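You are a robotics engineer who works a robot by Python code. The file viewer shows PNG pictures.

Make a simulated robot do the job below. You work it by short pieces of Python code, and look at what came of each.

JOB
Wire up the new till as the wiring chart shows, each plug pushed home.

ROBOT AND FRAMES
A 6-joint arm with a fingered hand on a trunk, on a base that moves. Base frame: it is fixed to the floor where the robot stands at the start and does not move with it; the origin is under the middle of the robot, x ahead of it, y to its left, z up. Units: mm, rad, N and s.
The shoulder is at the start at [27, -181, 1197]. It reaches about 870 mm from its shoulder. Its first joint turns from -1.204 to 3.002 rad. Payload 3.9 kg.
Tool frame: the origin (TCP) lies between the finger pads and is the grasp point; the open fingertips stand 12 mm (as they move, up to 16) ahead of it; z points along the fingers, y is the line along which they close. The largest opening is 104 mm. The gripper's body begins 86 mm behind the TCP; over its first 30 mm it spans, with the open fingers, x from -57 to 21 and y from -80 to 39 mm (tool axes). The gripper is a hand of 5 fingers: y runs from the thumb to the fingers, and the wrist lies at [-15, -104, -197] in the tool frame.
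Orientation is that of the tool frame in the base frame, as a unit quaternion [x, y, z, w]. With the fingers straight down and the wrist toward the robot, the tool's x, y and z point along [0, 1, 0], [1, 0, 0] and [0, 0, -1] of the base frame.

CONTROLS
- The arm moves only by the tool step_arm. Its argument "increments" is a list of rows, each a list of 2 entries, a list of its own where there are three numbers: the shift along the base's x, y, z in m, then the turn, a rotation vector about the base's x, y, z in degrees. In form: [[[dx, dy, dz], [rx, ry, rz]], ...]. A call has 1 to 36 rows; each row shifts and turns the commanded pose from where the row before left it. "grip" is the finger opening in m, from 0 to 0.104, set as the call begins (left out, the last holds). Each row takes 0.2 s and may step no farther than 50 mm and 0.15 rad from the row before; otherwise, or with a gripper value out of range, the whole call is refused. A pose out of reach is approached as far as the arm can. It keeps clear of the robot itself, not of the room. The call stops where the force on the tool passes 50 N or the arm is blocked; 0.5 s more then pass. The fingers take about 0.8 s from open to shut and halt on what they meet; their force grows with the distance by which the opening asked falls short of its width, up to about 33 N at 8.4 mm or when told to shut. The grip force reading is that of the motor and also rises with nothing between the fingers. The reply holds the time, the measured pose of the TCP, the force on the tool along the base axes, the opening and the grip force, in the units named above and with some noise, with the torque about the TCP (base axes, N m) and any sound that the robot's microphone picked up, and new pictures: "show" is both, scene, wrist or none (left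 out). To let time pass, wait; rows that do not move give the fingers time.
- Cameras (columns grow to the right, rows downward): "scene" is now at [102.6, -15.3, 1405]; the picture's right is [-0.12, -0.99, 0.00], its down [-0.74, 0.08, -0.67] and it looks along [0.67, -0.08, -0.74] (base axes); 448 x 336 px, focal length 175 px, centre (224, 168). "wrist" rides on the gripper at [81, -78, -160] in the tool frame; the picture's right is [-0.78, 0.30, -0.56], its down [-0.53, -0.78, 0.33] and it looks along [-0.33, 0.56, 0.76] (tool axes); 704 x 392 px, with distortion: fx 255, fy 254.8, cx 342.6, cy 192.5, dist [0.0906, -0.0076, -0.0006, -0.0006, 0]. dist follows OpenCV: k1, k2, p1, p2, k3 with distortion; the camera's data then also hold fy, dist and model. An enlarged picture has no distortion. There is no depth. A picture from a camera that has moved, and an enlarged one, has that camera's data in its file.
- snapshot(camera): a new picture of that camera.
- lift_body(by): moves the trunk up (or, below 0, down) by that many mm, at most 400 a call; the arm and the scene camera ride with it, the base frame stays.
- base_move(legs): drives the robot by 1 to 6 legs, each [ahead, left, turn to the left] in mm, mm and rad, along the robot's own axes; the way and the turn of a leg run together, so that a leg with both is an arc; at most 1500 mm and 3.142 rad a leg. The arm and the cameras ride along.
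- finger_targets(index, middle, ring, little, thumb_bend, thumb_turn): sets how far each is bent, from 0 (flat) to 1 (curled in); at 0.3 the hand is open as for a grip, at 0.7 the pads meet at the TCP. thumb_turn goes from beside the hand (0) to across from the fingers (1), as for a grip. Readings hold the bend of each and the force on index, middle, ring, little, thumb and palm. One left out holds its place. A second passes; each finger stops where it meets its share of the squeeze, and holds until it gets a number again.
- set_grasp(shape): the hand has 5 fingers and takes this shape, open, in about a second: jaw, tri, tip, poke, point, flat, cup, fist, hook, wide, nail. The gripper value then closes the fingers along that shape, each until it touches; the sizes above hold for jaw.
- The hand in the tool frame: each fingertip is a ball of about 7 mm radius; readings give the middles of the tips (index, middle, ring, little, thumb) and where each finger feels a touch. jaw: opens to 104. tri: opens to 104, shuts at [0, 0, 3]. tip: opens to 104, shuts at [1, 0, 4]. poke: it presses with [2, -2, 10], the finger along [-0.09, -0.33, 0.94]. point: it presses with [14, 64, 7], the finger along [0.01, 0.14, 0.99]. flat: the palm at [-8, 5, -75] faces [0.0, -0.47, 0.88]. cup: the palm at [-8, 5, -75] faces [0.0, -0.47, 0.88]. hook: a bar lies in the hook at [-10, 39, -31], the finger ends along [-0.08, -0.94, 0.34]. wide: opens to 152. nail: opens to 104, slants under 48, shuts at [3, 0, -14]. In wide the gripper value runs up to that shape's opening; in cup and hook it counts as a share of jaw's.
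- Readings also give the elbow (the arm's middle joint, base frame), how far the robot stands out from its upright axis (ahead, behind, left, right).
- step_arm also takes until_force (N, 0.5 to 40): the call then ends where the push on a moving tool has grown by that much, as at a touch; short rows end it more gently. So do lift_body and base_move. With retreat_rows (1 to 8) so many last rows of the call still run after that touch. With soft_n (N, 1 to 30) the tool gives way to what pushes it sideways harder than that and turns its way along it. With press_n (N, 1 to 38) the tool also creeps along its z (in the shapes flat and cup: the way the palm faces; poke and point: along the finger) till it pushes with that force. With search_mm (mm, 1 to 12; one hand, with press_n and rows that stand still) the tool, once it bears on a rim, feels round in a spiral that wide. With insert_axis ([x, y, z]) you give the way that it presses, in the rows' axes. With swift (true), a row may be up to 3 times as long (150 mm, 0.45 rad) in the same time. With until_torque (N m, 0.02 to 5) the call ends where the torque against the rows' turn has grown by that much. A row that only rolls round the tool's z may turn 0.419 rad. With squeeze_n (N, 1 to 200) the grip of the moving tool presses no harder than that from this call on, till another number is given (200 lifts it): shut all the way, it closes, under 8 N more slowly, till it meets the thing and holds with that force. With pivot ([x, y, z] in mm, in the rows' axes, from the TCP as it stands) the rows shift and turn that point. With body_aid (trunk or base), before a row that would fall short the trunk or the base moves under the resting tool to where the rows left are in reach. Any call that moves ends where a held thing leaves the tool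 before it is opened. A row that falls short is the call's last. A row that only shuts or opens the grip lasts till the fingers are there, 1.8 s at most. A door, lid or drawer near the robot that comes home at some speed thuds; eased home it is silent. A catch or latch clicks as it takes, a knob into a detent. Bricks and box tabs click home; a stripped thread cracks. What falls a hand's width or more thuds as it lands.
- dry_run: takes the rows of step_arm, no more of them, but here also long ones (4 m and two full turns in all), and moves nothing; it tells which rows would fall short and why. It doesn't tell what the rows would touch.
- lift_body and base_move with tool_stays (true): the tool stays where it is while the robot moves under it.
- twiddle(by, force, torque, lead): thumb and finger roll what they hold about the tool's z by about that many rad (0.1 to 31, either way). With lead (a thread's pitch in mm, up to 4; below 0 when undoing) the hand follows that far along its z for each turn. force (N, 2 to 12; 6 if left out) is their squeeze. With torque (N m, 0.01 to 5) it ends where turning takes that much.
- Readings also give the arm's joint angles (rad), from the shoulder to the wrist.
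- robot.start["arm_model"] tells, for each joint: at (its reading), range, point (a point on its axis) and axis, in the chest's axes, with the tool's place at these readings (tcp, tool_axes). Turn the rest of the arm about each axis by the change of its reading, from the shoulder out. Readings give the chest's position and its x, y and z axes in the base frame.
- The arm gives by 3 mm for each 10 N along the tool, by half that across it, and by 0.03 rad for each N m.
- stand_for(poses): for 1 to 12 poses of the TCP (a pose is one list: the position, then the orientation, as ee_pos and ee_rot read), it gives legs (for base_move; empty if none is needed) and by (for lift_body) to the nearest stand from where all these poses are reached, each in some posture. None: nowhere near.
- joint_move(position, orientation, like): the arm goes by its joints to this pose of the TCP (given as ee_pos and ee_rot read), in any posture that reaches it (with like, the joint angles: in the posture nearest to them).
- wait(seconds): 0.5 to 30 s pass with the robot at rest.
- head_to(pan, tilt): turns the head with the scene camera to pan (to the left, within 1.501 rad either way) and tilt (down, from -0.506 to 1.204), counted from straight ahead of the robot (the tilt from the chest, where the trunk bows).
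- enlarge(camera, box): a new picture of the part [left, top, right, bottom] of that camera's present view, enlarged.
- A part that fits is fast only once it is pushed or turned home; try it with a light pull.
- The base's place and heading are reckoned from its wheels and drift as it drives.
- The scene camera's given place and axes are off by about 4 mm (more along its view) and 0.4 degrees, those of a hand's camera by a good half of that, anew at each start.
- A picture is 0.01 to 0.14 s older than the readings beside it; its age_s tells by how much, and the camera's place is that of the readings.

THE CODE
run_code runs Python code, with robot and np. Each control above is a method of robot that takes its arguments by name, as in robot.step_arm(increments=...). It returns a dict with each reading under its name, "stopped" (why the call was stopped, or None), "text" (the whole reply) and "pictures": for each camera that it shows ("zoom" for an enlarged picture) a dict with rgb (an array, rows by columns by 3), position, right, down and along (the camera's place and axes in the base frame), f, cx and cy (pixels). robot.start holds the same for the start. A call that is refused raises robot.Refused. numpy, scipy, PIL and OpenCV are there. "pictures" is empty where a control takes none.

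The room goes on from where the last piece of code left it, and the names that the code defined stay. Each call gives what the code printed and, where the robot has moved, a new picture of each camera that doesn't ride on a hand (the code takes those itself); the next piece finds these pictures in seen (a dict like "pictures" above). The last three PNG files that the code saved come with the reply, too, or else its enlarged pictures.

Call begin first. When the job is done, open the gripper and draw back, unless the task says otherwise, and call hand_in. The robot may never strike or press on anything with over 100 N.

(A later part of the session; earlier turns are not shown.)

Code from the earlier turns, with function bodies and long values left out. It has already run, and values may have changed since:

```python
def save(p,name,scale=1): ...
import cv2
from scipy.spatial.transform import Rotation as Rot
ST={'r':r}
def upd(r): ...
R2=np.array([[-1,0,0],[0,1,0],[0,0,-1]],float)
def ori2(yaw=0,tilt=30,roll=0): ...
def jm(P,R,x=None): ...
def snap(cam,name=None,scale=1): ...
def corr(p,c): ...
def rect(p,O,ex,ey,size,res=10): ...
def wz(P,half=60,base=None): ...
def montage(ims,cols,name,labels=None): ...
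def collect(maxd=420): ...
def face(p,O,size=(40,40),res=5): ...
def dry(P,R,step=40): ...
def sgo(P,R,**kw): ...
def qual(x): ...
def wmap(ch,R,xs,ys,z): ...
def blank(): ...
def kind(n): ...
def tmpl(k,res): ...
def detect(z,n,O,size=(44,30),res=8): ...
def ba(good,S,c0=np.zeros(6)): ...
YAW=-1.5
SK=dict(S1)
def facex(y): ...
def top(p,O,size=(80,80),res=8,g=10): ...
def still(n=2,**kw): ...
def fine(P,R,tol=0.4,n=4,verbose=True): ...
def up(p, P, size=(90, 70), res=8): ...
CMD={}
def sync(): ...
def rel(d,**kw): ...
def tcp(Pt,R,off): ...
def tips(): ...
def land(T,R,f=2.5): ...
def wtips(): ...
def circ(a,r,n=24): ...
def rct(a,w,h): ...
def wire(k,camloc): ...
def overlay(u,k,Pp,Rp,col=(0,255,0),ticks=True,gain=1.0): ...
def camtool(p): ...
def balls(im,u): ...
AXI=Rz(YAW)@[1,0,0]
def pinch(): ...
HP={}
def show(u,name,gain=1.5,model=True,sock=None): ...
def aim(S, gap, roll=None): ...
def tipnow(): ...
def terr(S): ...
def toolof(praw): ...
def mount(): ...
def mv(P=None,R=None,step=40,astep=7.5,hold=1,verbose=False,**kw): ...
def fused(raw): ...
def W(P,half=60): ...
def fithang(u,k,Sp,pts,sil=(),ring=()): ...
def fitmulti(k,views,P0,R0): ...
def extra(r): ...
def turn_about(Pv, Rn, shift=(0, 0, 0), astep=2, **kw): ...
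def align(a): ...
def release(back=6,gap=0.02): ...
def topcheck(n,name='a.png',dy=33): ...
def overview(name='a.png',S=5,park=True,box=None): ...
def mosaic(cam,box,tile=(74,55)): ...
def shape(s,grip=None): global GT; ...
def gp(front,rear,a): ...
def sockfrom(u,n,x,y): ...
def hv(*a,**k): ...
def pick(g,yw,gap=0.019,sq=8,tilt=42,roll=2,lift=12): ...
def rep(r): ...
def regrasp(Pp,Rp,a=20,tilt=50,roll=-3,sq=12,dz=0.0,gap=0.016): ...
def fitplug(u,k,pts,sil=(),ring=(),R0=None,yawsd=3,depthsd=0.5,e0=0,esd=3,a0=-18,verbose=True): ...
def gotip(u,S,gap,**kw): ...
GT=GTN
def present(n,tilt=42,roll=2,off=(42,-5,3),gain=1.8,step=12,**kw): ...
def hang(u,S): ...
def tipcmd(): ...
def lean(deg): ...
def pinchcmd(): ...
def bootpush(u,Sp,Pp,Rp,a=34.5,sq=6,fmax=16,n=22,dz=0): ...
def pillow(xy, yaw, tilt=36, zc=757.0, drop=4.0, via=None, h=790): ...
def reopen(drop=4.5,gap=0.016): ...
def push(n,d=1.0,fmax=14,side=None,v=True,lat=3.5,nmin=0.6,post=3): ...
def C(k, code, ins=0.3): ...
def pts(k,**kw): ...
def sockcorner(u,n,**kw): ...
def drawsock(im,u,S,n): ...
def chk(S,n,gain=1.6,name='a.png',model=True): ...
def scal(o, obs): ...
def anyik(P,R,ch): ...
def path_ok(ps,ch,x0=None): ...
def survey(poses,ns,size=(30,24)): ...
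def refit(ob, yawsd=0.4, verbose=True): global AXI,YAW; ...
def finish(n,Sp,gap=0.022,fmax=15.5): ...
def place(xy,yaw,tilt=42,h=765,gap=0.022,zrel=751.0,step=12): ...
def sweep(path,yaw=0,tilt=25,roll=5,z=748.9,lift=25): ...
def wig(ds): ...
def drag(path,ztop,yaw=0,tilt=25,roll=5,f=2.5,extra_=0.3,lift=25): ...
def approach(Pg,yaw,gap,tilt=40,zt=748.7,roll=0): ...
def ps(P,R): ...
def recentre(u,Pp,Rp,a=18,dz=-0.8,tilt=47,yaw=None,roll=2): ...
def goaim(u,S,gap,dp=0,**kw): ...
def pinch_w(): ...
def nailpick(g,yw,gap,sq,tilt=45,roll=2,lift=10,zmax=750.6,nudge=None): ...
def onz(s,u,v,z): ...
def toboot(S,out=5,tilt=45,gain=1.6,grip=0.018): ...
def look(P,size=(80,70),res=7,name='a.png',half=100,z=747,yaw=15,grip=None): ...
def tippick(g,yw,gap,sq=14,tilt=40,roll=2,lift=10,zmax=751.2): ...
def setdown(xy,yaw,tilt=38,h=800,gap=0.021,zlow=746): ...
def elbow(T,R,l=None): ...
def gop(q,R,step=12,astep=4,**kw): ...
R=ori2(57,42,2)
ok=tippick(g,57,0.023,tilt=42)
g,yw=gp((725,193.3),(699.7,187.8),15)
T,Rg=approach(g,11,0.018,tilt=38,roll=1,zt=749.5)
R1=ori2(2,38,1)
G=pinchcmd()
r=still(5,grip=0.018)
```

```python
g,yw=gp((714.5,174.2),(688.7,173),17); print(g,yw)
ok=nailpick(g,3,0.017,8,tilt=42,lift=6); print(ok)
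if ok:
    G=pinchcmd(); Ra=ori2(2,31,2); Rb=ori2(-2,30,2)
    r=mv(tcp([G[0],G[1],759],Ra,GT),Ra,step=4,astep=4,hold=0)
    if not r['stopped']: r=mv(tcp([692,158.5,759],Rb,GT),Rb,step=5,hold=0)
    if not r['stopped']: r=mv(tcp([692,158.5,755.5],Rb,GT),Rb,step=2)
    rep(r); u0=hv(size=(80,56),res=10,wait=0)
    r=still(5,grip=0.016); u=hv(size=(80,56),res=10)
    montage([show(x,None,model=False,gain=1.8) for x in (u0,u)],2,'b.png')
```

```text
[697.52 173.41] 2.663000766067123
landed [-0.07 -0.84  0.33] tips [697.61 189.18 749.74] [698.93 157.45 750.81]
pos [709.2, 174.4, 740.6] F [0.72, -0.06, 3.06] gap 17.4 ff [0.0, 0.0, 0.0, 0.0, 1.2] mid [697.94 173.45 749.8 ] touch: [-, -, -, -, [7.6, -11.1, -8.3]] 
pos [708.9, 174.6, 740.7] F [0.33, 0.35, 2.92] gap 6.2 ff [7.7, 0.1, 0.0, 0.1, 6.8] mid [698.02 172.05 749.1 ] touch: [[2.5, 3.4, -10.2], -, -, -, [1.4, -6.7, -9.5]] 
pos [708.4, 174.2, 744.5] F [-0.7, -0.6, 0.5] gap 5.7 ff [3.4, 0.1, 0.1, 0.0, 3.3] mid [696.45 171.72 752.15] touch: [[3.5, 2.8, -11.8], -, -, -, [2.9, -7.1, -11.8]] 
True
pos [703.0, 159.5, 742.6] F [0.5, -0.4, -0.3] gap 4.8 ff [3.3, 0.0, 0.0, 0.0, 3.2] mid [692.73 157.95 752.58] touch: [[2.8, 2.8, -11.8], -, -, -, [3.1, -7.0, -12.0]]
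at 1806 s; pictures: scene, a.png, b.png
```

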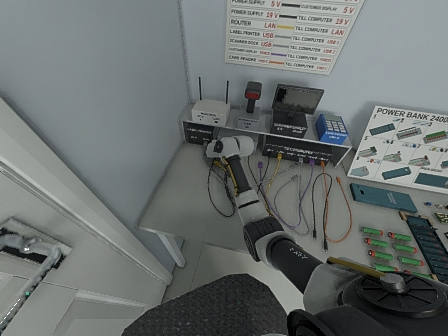

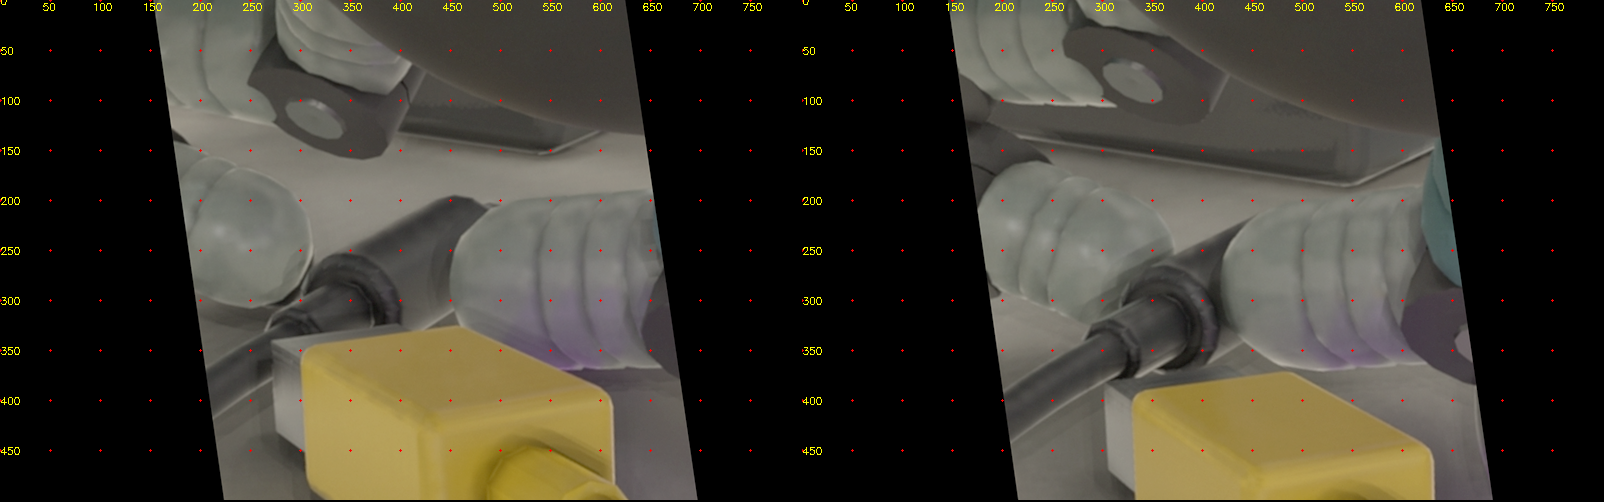

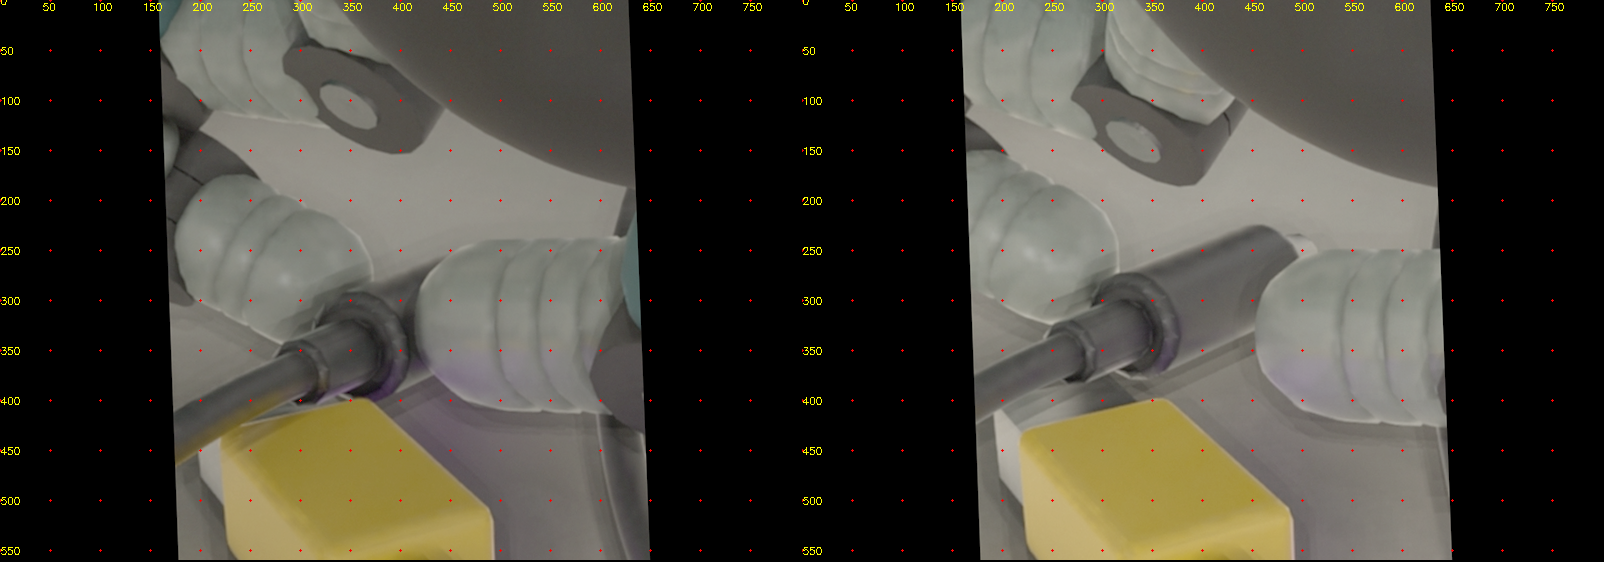

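```python
u=hv(); rep(ST['r']); show(u,'a.png',gain=1.8,model=False); print(wtips())
```

```text
pos [701.4, 159.3, 742.7] F [0.24, 0.63, 0.16] gap 16.5 ff [0.1, 0.0, 0.0, 0.0, 0.0] mid [691.75 158.68 753.39]  
(array([691.77, 174.21, 753.02]), array([691.72, 143.15, 753.76]))
at 1807 s; pictures: scene, a.png
```

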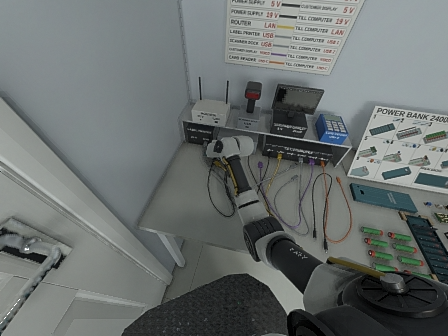

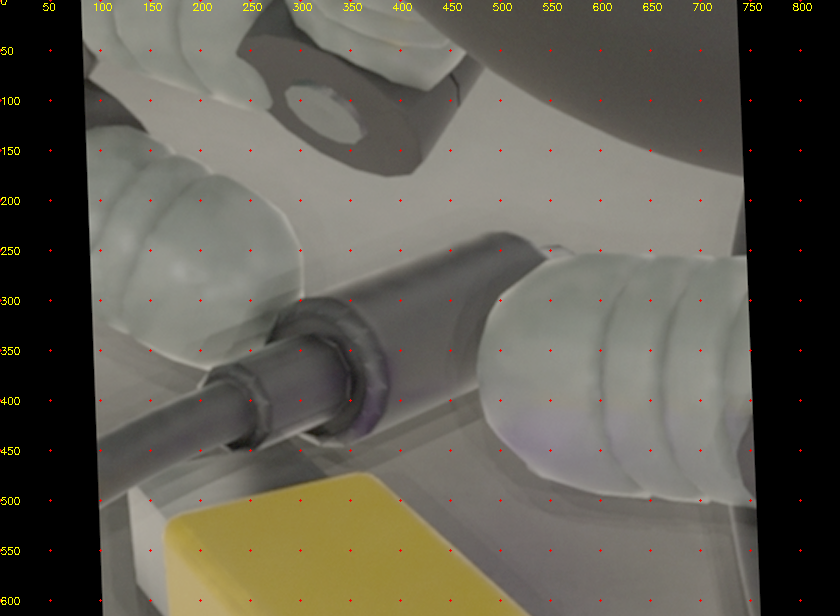

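```python
Pp,Rp=fitplug(u,'dc',[(-36,0,0,235,407),(-26,0,0,323,372)],sil=[(380,279),(470,240),(400,421),(470,389)],ring=[(0,5.4,500,232),(0,5.4,530,243)],e0=2,a0=-19,depthsd=2)
print('rear',Pp-Rp[:,0]*26,'boot end',Pp-Rp[:,0]*36); show(u,'a.png',gain=1.8);
```

```text
plug front [712.9  159.58 746.34] ypr [ -4.75 -11.98   1.62] pinch in plug [-21.8   -2.46   3.65] res [ 0.7  0.1 -0.6  0.6 -2.6 -0.  -0.8 -1.1  0.3 -0.1]
rear [687.55 161.69 751.73] boot end [677.8  162.5  753.81]
at 1807 s; pictures: a.png
```

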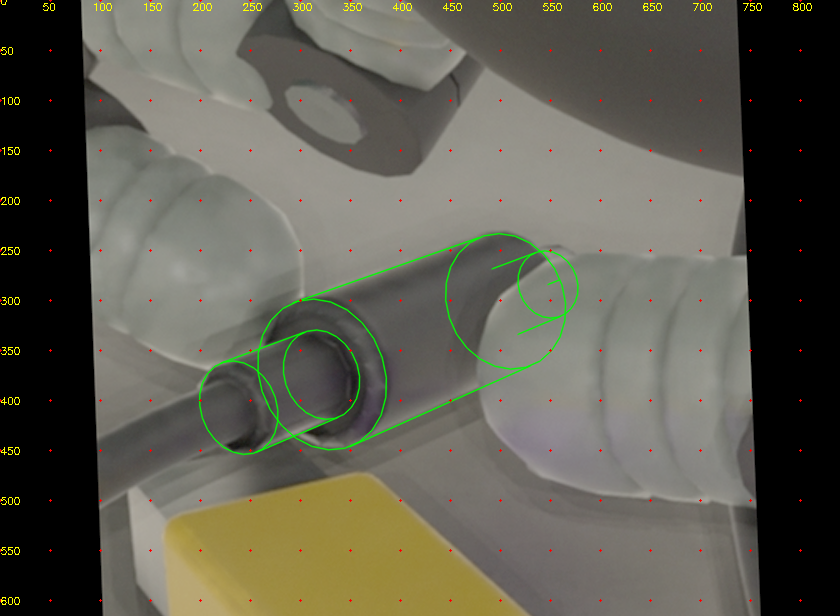

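```python
rel([0,2,0],step=1); rel([0,0,20],step=5); rel([0,0,40],step=15); shape('tip',0.018); sync()
ax=Rp[:,0]; tgt=Pp-ax*17+[0,0,0.5]; Rg=ori2(-3,31,2); print(tgt)
gop(tgt+[0,0,35],Rg); gop(tgt+[0,0,14],Rg,step=8); r=gop(tgt+[-1,0,2.5],Rg,step=3); rep(r); u=hv('a.png',gain=1.8); print(wtips())
```

```text
[696.32 160.96 750.37]
pos [693.7, 163.2, 755.3] F [-0.2, 0.5, 0.5] gap 17.3 ff [0.1, 0.0, 0.0, 0.0, 0.1] mid [695.38 162.43 752.22]  
(array([695.85, 178.84, 752.45]), array([695.3 , 145.81, 752.39]))
at 1817 s; pictures: scene, a.png
```

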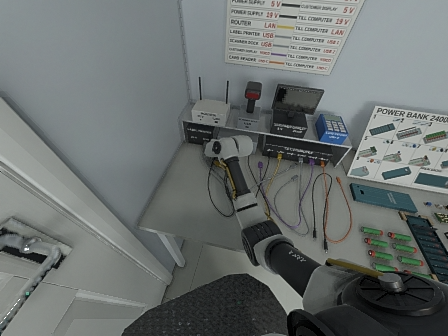

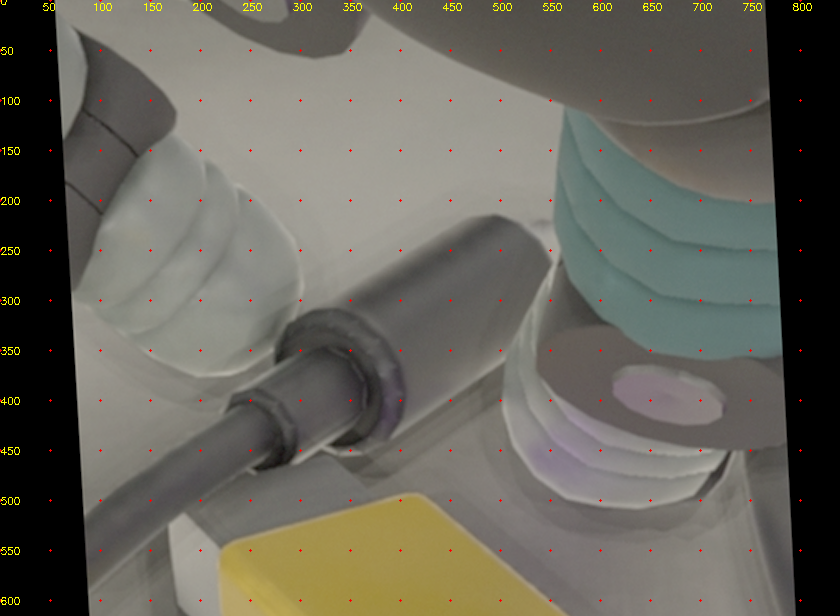

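```python
Pp,Rp=fitplug(u,'dc',[(-36,0,0,260,430),(-26,0,0,340,382)],sil=[(380,274),(460,227),(420,413),(490,356)],ring=[(0,5.4,495,215),(0,5.4,530,228),(0,5.4,550,260)],e0=2,a0=-18,depthsd=1.5)
P,R=u['tool']; G=P+R@u['mid']; loc=Rp.T@(G-Pp); d=Rp@np.array([0,-loc[1],-loc[2]-0.1]); print(loc,d)
r=mv(u['cmd'][0]+d,step=1); rep(r); u0=hv()
r=still(9,grip=0.0,squeeze_n=18); rep(r); u1=hv()
r=rel([0,0,10],step=4); rep(r); u2=hv()
montage([show(x,None,model=False,gain=1.8) for x in (u0,u1,u2)],2,'a.png')
```

```text
plug front [717.35 163.75 744.79] ypr [-2.73 -9.1   2.11] pinch in plug [-23.31  -3.26   4.49] res [ 0.8 -0.5 -1.3  0.1 -2.1 -2.1 -1.  -3.7 -0.2  0.6 -0.4]
[-23.31  -3.26   4.49] [-0.54  3.46 -4.41]
pos [693.1, 165.6, 754.1] F [0.6, -0.6, 2.7] gap 17.5 ff [0.1, 0.0, 0.1, 0.1, 1.9] mid [694.78 164.83 751.02] touch: [-, -, -, -, [3.3, -20.1, 11.8]] 
pos [692.7, 167.6, 751.7] F [-0.03, -0.02, 1.28] gap 7.4 ff [7.1, 0.0, 0.0, 0.0, 7.7] mid [693.74 165.85 748.87] touch: [[0.7, 2.8, 4.1], -, -, -, [0.3, -8.3, 3.7]] 
pos [693.2, 166.0, 761.5] F [-0.1, -0.1, 0.4] gap 7.3 ff [6.1, 0.1, 0.0, 0.0, 6.0] mid [694.25 164.88 757.86] touch: [[2.1, 3.0, 4.0], -, -, -, [0.6, -6.5, 3.4]]
at 1824 s; pictures: scene, a.png
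```

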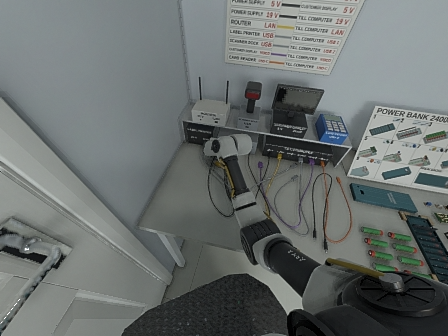

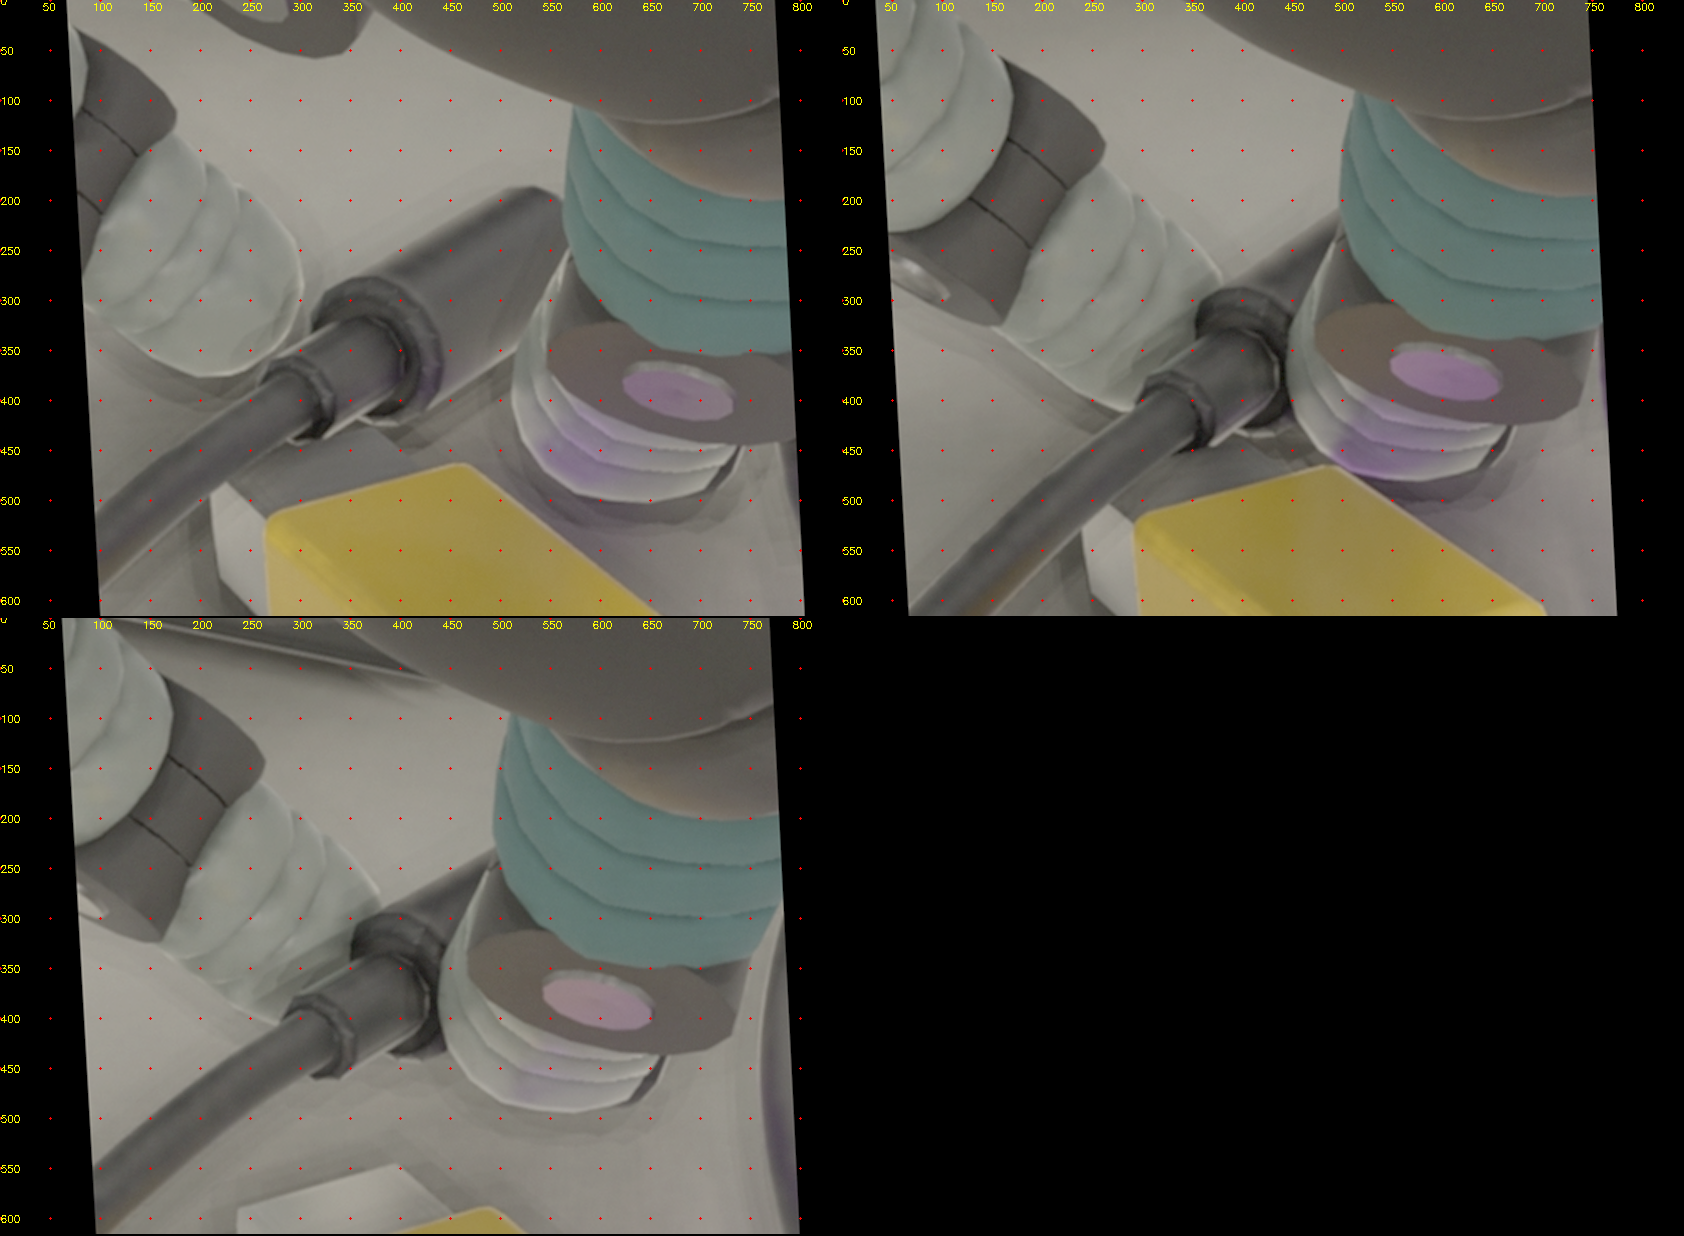

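```python
R1=ori2(0,36,2)
r=gop([700,170,782],R1,step=8); rep(r)
if not r['stopped']: r=gop([722,280,786],R1,step=12); rep(r)
if not r['stopped']:
    print(elbow(tcp(SK['P24']-AXI*20,ori2(YAW,38,2),GT),ori2(YAW,38,2)))
    u=present('P24',tilt=38,off=(44,-4,-2),step=8)
```

```text
pos [697.9, 171.2, 785.0] F [-0.2, 0.1, -0.2] gap 6.6 ff [6.5, 0.0, 0.1, 0.0, 6.3] mid [699.3  170.14 781.47] touch: [[2.0, 4.4, 3.8], -, -, -, [1.1, -7.1, 3.4]] 
pos [720.7, 281.8, 789.3] F [-0.1, -0.5, 0.3] gap 8.4 ff [6.1, 0.1, 0.1, 0.1, 6.0] mid [722.23 280.11 786.97] touch: [[1.6, 3.0, 4.2], -, -, -, [0.6, -6.3, 3.8]] 
(0.83, 946)
pos [727.0, 282.2, 770.6] F [0.3, -0.4, -0.7] gap 8.4 ff [6.0, 0.0, 0.1, 0.0, 6.0] mid [728.56 280.5  768.3 ] touch: [[1.4, 4.2, 3.9], -, -, -, [1.3, -6.7, 4.7]]
at 1830 s; pictures: scene, a.png
```

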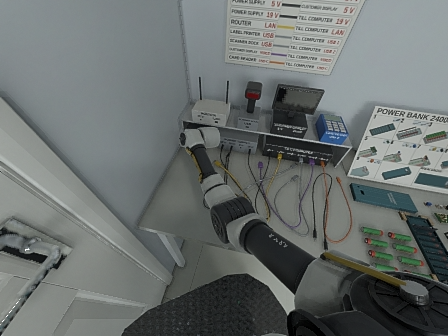

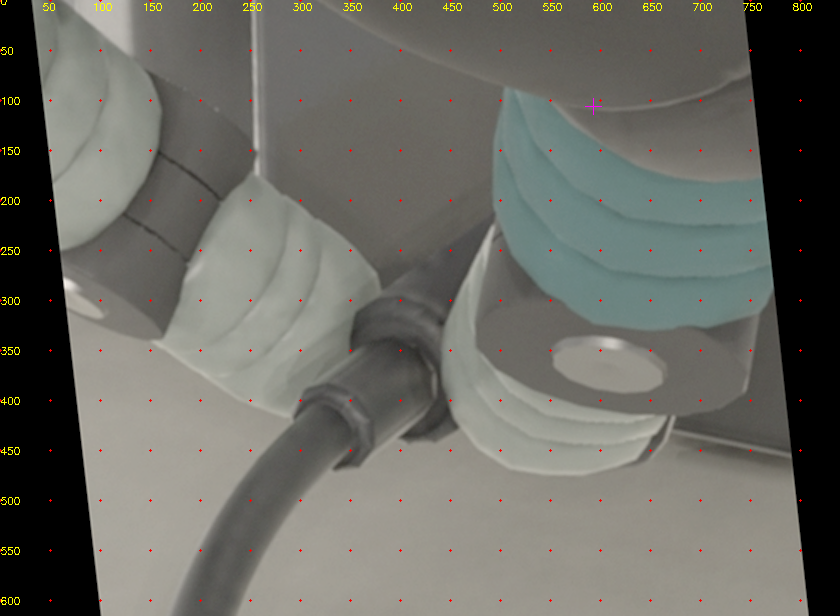

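```python
u=present('P24',tilt=38,off=(42,-17,2),step=6,gain=2.0)
```

```text
pos [729.2, 268.6, 776.8] F [-0.2, 0.2, 0.0] gap 8.4 ff [6.2, 0.1, 0.1, 0.1, 6.0] mid [730.79 266.89 774.52] touch: [[0.8, 4.2, 4.3], -, -, -, [0.8, -7.0, 4.3]]
at 1831 s; pictures: scene, a.png
```

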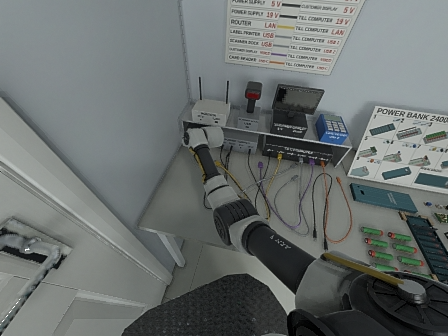

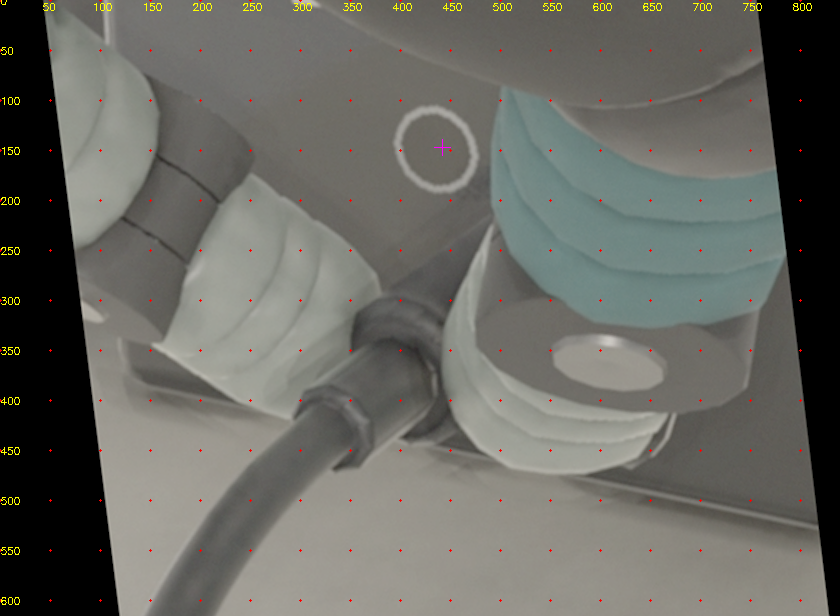

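```python
Pp,Rp=fitplug(u,'dc',[(-36,0,0,335,428),(-26,0,0,410,369)],sil=[(400,275),(485,215)],e0=0.5,esd=1,a0=-21,yawsd=3)
S=sockfrom(u,'P24',436,149); print(S-SK['P24'])
z=cv2.resize(drawsock(show(u,None,gain=2.0),u,S,'P24')[80:500,250:700],None,fx=2,fy=2); z2=cv2.resize(show(u,None,gain=2.0,model=False)[80:500,250:700],None,fx=2,fy=2); montage([z,z2],2,'a.png')
```

```text
plug front [754.49 265.   771.77] ypr [-3.9   1.82  1.94] pinch in plug [-24.29   0.68   2.61] res [ 0.1 -0.6 -0.8 -0.1  0.5 -0.5]
[ 0.    0.61 -0.25]
at 1831 s; pictures: a.png
```

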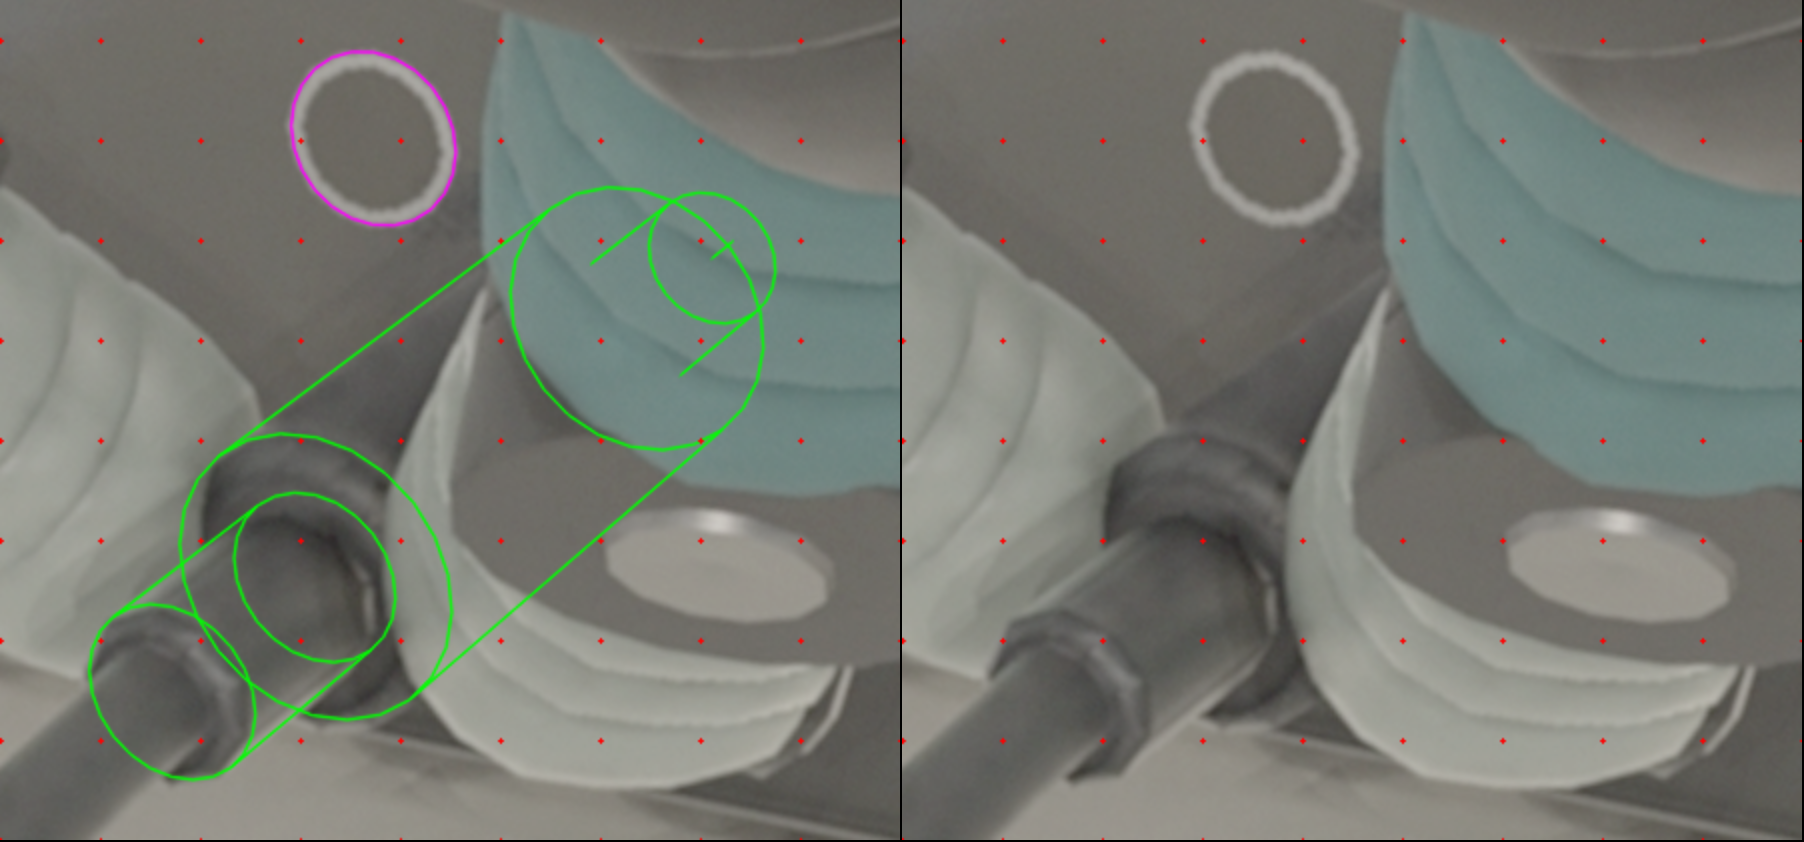

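```python
r=goaim(u,S,3.0); rep(r); u=hv(); P,R=u['tool']; print('tip',P+R@(HP['P']+HP['R']@[9,0,0])-S, Rot.from_matrix(CMD['R']@R2.T).as_euler('ZXY',degrees=True))
sn=push(12,d=1.0,fmax=5.0); rep(ST['r']); u1=hv(); P,R=u1['tool']; print('tip',P+R@(HP['P']+HP['R']@[9,0,0])-S)
montage([drawsock(show(x,None,gain=2.0),x,S,'P24') for x in (u,u1)],2,'a.png')
```

```text
pos [736.1, 288.0, 776.3] F [0.0, 0.6, 0.2] gap 8.2 ff [6.1, 0.1, 0.1, 0.0, 5.9] mid [737.67 286.34 773.97] touch: [[0.7, 4.1, 5.0], -, -, -, [1.0, -7.0, 3.3]] 
tip [-2.31 -0.12  0.54] [  0.68   2.04 -36.33]
1: x738 F(-0.1 0.2 -0.1) N6/6 | 2: x738 F(0.1 -0.2 0.1) N6/6 | 3: x739 F(-0.1 -0.2 0.2) N6/6 | 4: x740 F(-0.5 -0.3 -0.1) N6/6 | 5: x742 F(-0.0 -0.4 -0.3) N6/6 | 6: x742 F(-1.4 -0.2 -0.1) N6/6 | 7: x743 F(-1.9 -0.7 0.5) N10/11 | 8: x743 F(-1.3 -0.6 -0.3) N6/7 | 9: x745 F(-2.7 -0.9 0.3) N16/17 | 10: x745 F(-3.0 -1.7 0.7) N15/17 | 11: x747 F(-4.3 -1.6 0.7) N15/17 | 12: x747 F(-3.4 -0.9 0.3) N14/16
pos [747.1, 287.9, 775.1] F [-3.41, -0.93, 0.26] gap 7.7 ff [13.8, 0.0, 0.0, 0.0, 15.5] mid [746.68 286.17 771.49] touch: [[4.3, 2.8, 5.1], -, -, -, [2.8, -5.8, 4.4]] 
tip [ 8.28 -0.44  0.08]
at 1845 s; pictures: scene, a.png
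```

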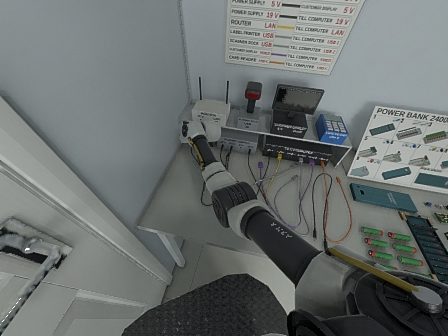

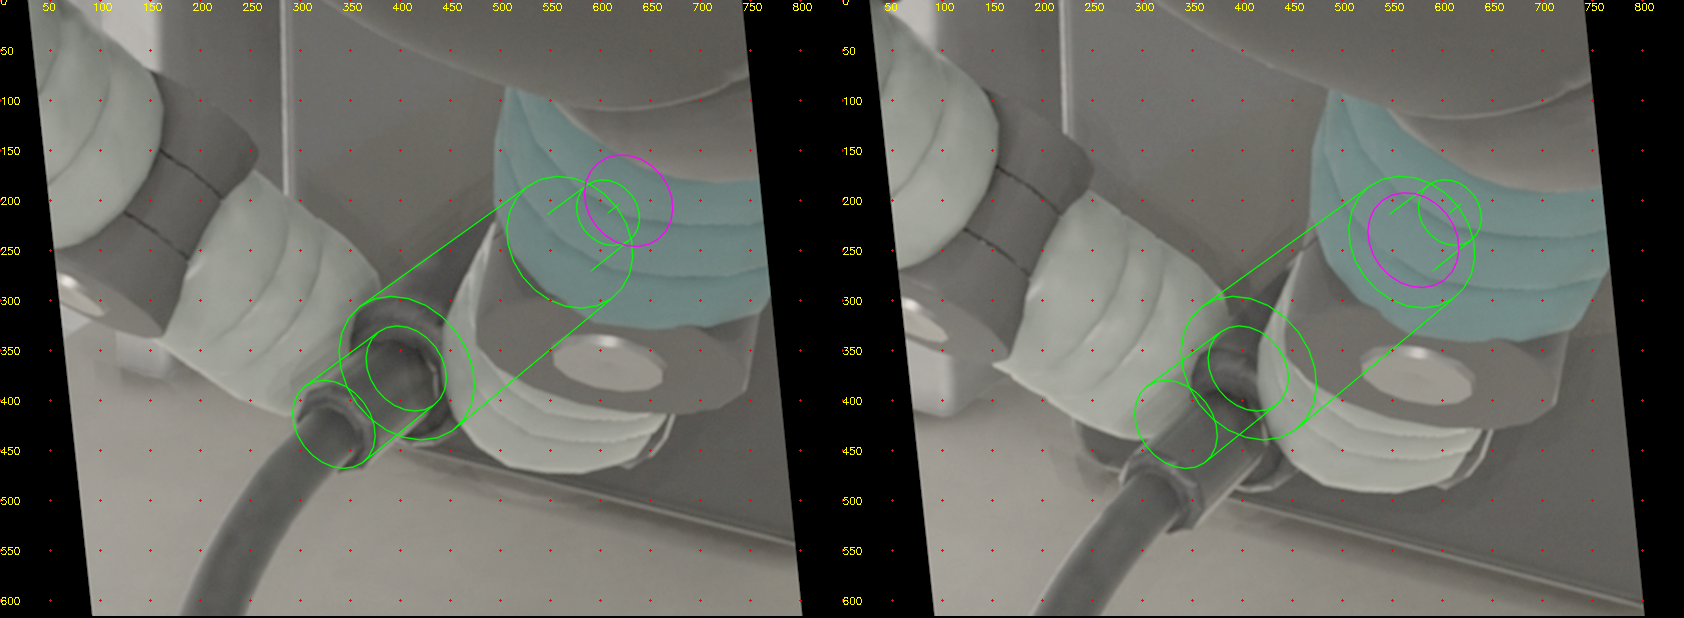

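```python
r=still(6,grip=0.015,squeeze_n=6); rep(r); u=hv('a.png',gain=2.0,sock=S,size=(64,54))
```

```text
pos [748.2, 287.4, 775.2] F [-0.82, -0.22, 0.2] gap 15.2 ff [0.0, 0.0, 0.1, 0.1, 0.1] mid [748.4  285.54 771.17]
at 1848 s; pictures: scene, a.png
```

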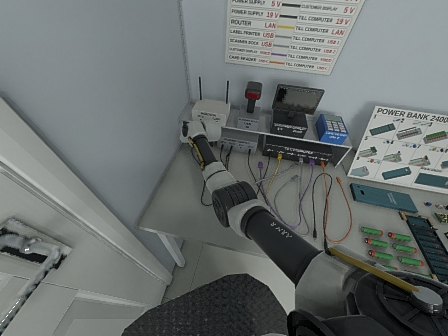

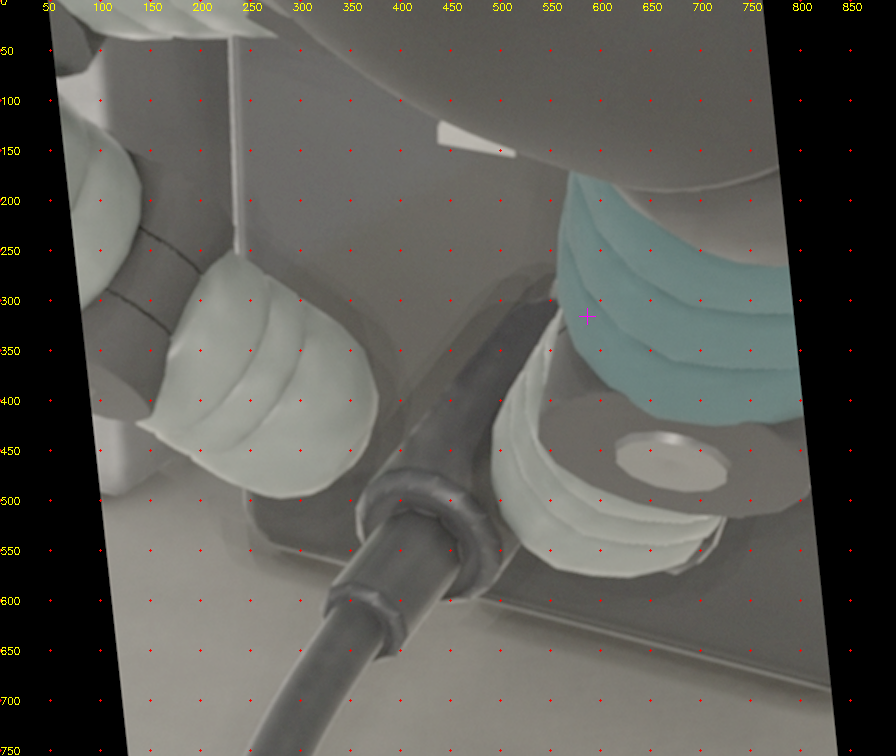

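```python
still(4,grip=0.02); rel([-3,0,12],step=4); rel([-25,-15,25],step=12); shape('nail',0.018); sync()
Rg=ori2(YAW,45,3); Q=S-AXI*(6+34.5)
gop(Q+[0,-1,25],Rg); gop(Q+[0,-1,8],Rg,step=6); gop(Q+[0,-1,-2],Rg,step=3); u=hv('a.png',gain=2.0,sock=S,size=(64,54))
```

```text
at 1859 s; pictures: scene, a.png
```

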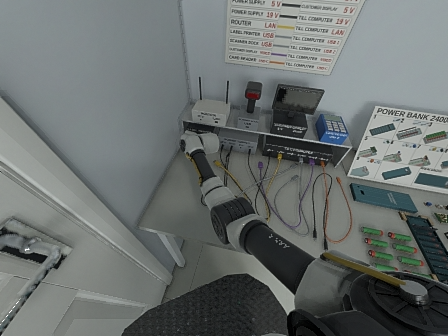

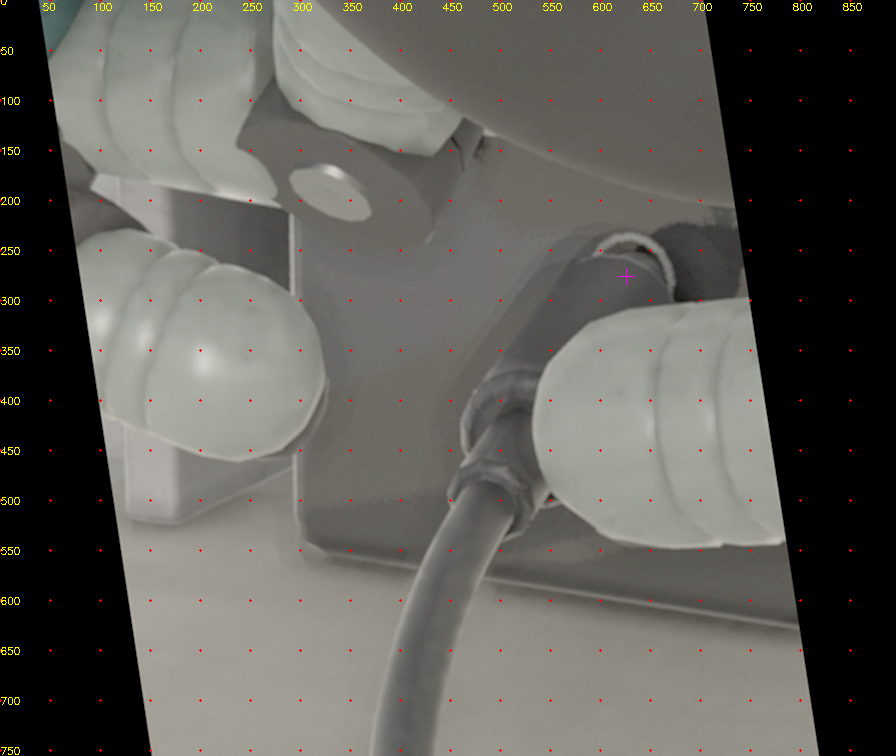

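```python
S2=sockfrom(u,'P24',633,277); print(S2-S)
Pp,Rp=fithang(u,'dc',S2,[(-36,0,0,490,500),(-26,0,0,532,438)],sil=[(510,350),(560,280)],ring=[(-1,5.2,610,253),(-1,5.2,645,262),(-1,5.2,672,295)])
save(dict(rgb=drawsock(overlay(u,'dc',Pp,Rp,gain=2),u,S2,'P24')),'b.png')
sn=bootpush(u,S2,Pp,Rp,a=34.5,sq=6,fmax=17)
```

```text
[ 0.   -0.6  -0.03]
front [768.22 283.   768.77] ypr [ 6.84 10.29 -0.76] out by 5.1 res [ 0.5 -0.  -0.1  0.6 -0.9 -0.3  0.   0.  -0.7]
to boot [ 1.95 -5.   -6.91]
pos [747.5, 280.2, 752.3] F [0.11, -0.19, -0.11] gap 0.1 ff [0.0, 0.0, 0.0, 0.0, 0.1] mid [733.74 276.84 760.37]  ['stopped in row 4: the held thing left the tool; the commanded pose is now the measured one']
to axis [0.16 5.89 7.78]
pos [747.6, 285.7, 760.4] F [0.2, -0.1, -0.2] gap 0.1 ff [0.0, 0.0, 0.0, 0.0, 0.0] mid [735.31 282.88 767.97]  
1: x748 F(-0.1 -0.3 -0.3) N0/0
pos [748.3, 285.0, 761.0] F [-0.49, 0.09, 0.02] gap 0.1 ff [0.0, 0.0, 0.1, 0.0, 0.0] mid [735.69 281.97 767.88]
at 1867 s; pictures: scene, b.png, a.png
```

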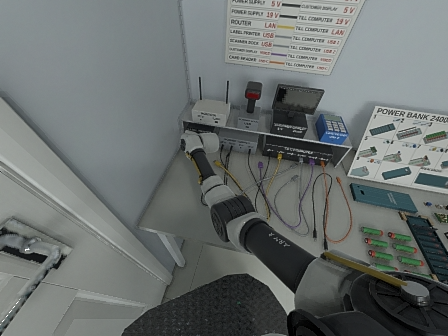

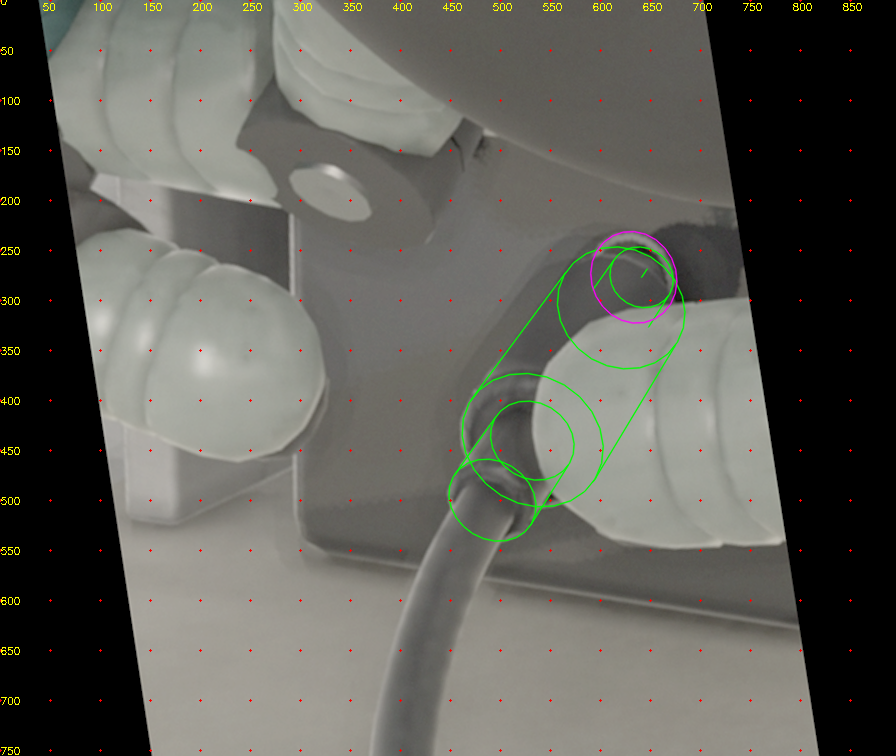

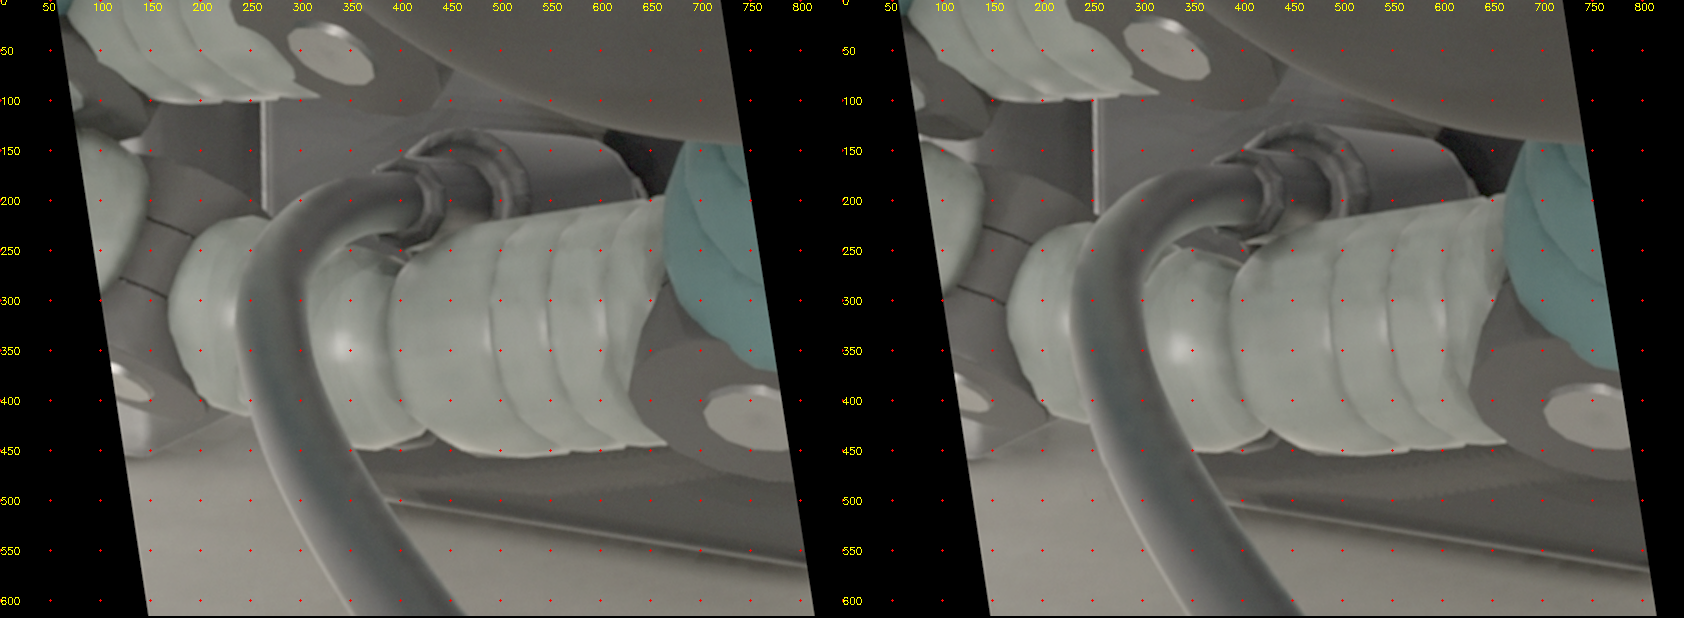

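```python
sync(); rel([0,-3,-12],step=2); r=still(6,grip=0.016); rel([0,0,6],step=2); rep(ST['r']); u=hv('a.png',gain=2.0,sock=S2,size=(64,54))
```

```text
pos [748.2, 282.5, 756.1] F [0.5, -0.3, -0.9] gap 16.4 ff [0.0, 0.1, 0.1, 0.1, 0.1] mid [736.05 282.62 763.95]
at 1872 s; pictures: scene, a.png
```

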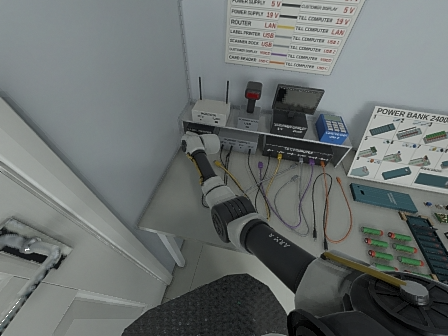

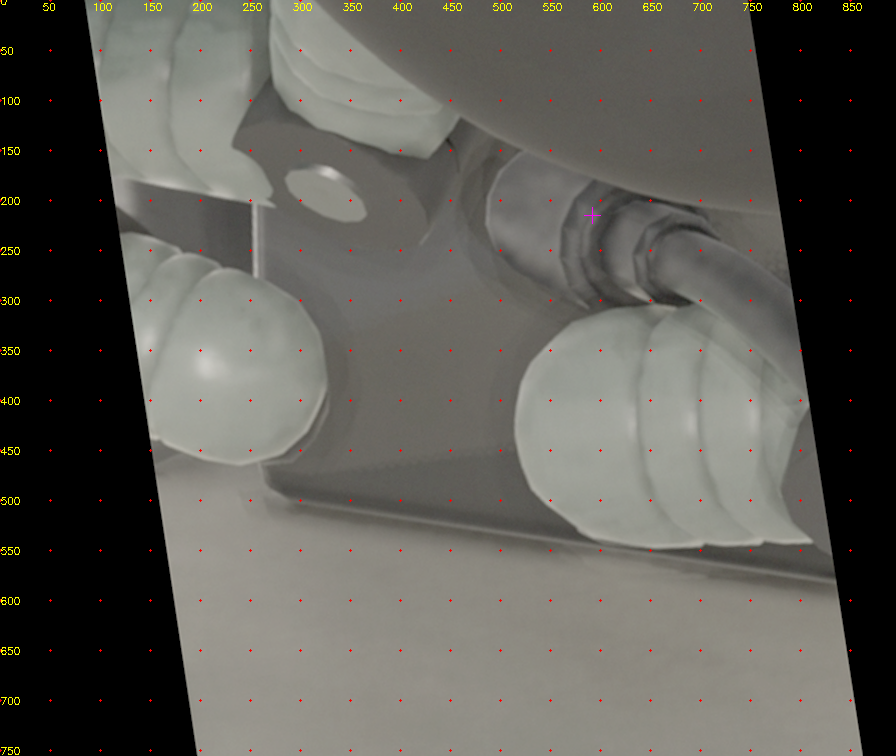

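```python
r=rel([0,0,-11],step=2); rep(r); u0=hv(size=(80,60),res=9)
r=rel([0,-10,0],step=3); u1=hv(size=(80,60),res=9); 
montage([show(x,None,model=False,gain=2) for x in (u0,u1)],2,'a.png')
```

```text
pos [749.8, 282.6, 744.0] F [0.4, -0.2, 0.4] gap 16.4 ff [0.0, 0.0, 0.1, 0.1, 0.1] mid [737.65 282.72 751.85]
at 1876 s; pictures: scene, a.png
```

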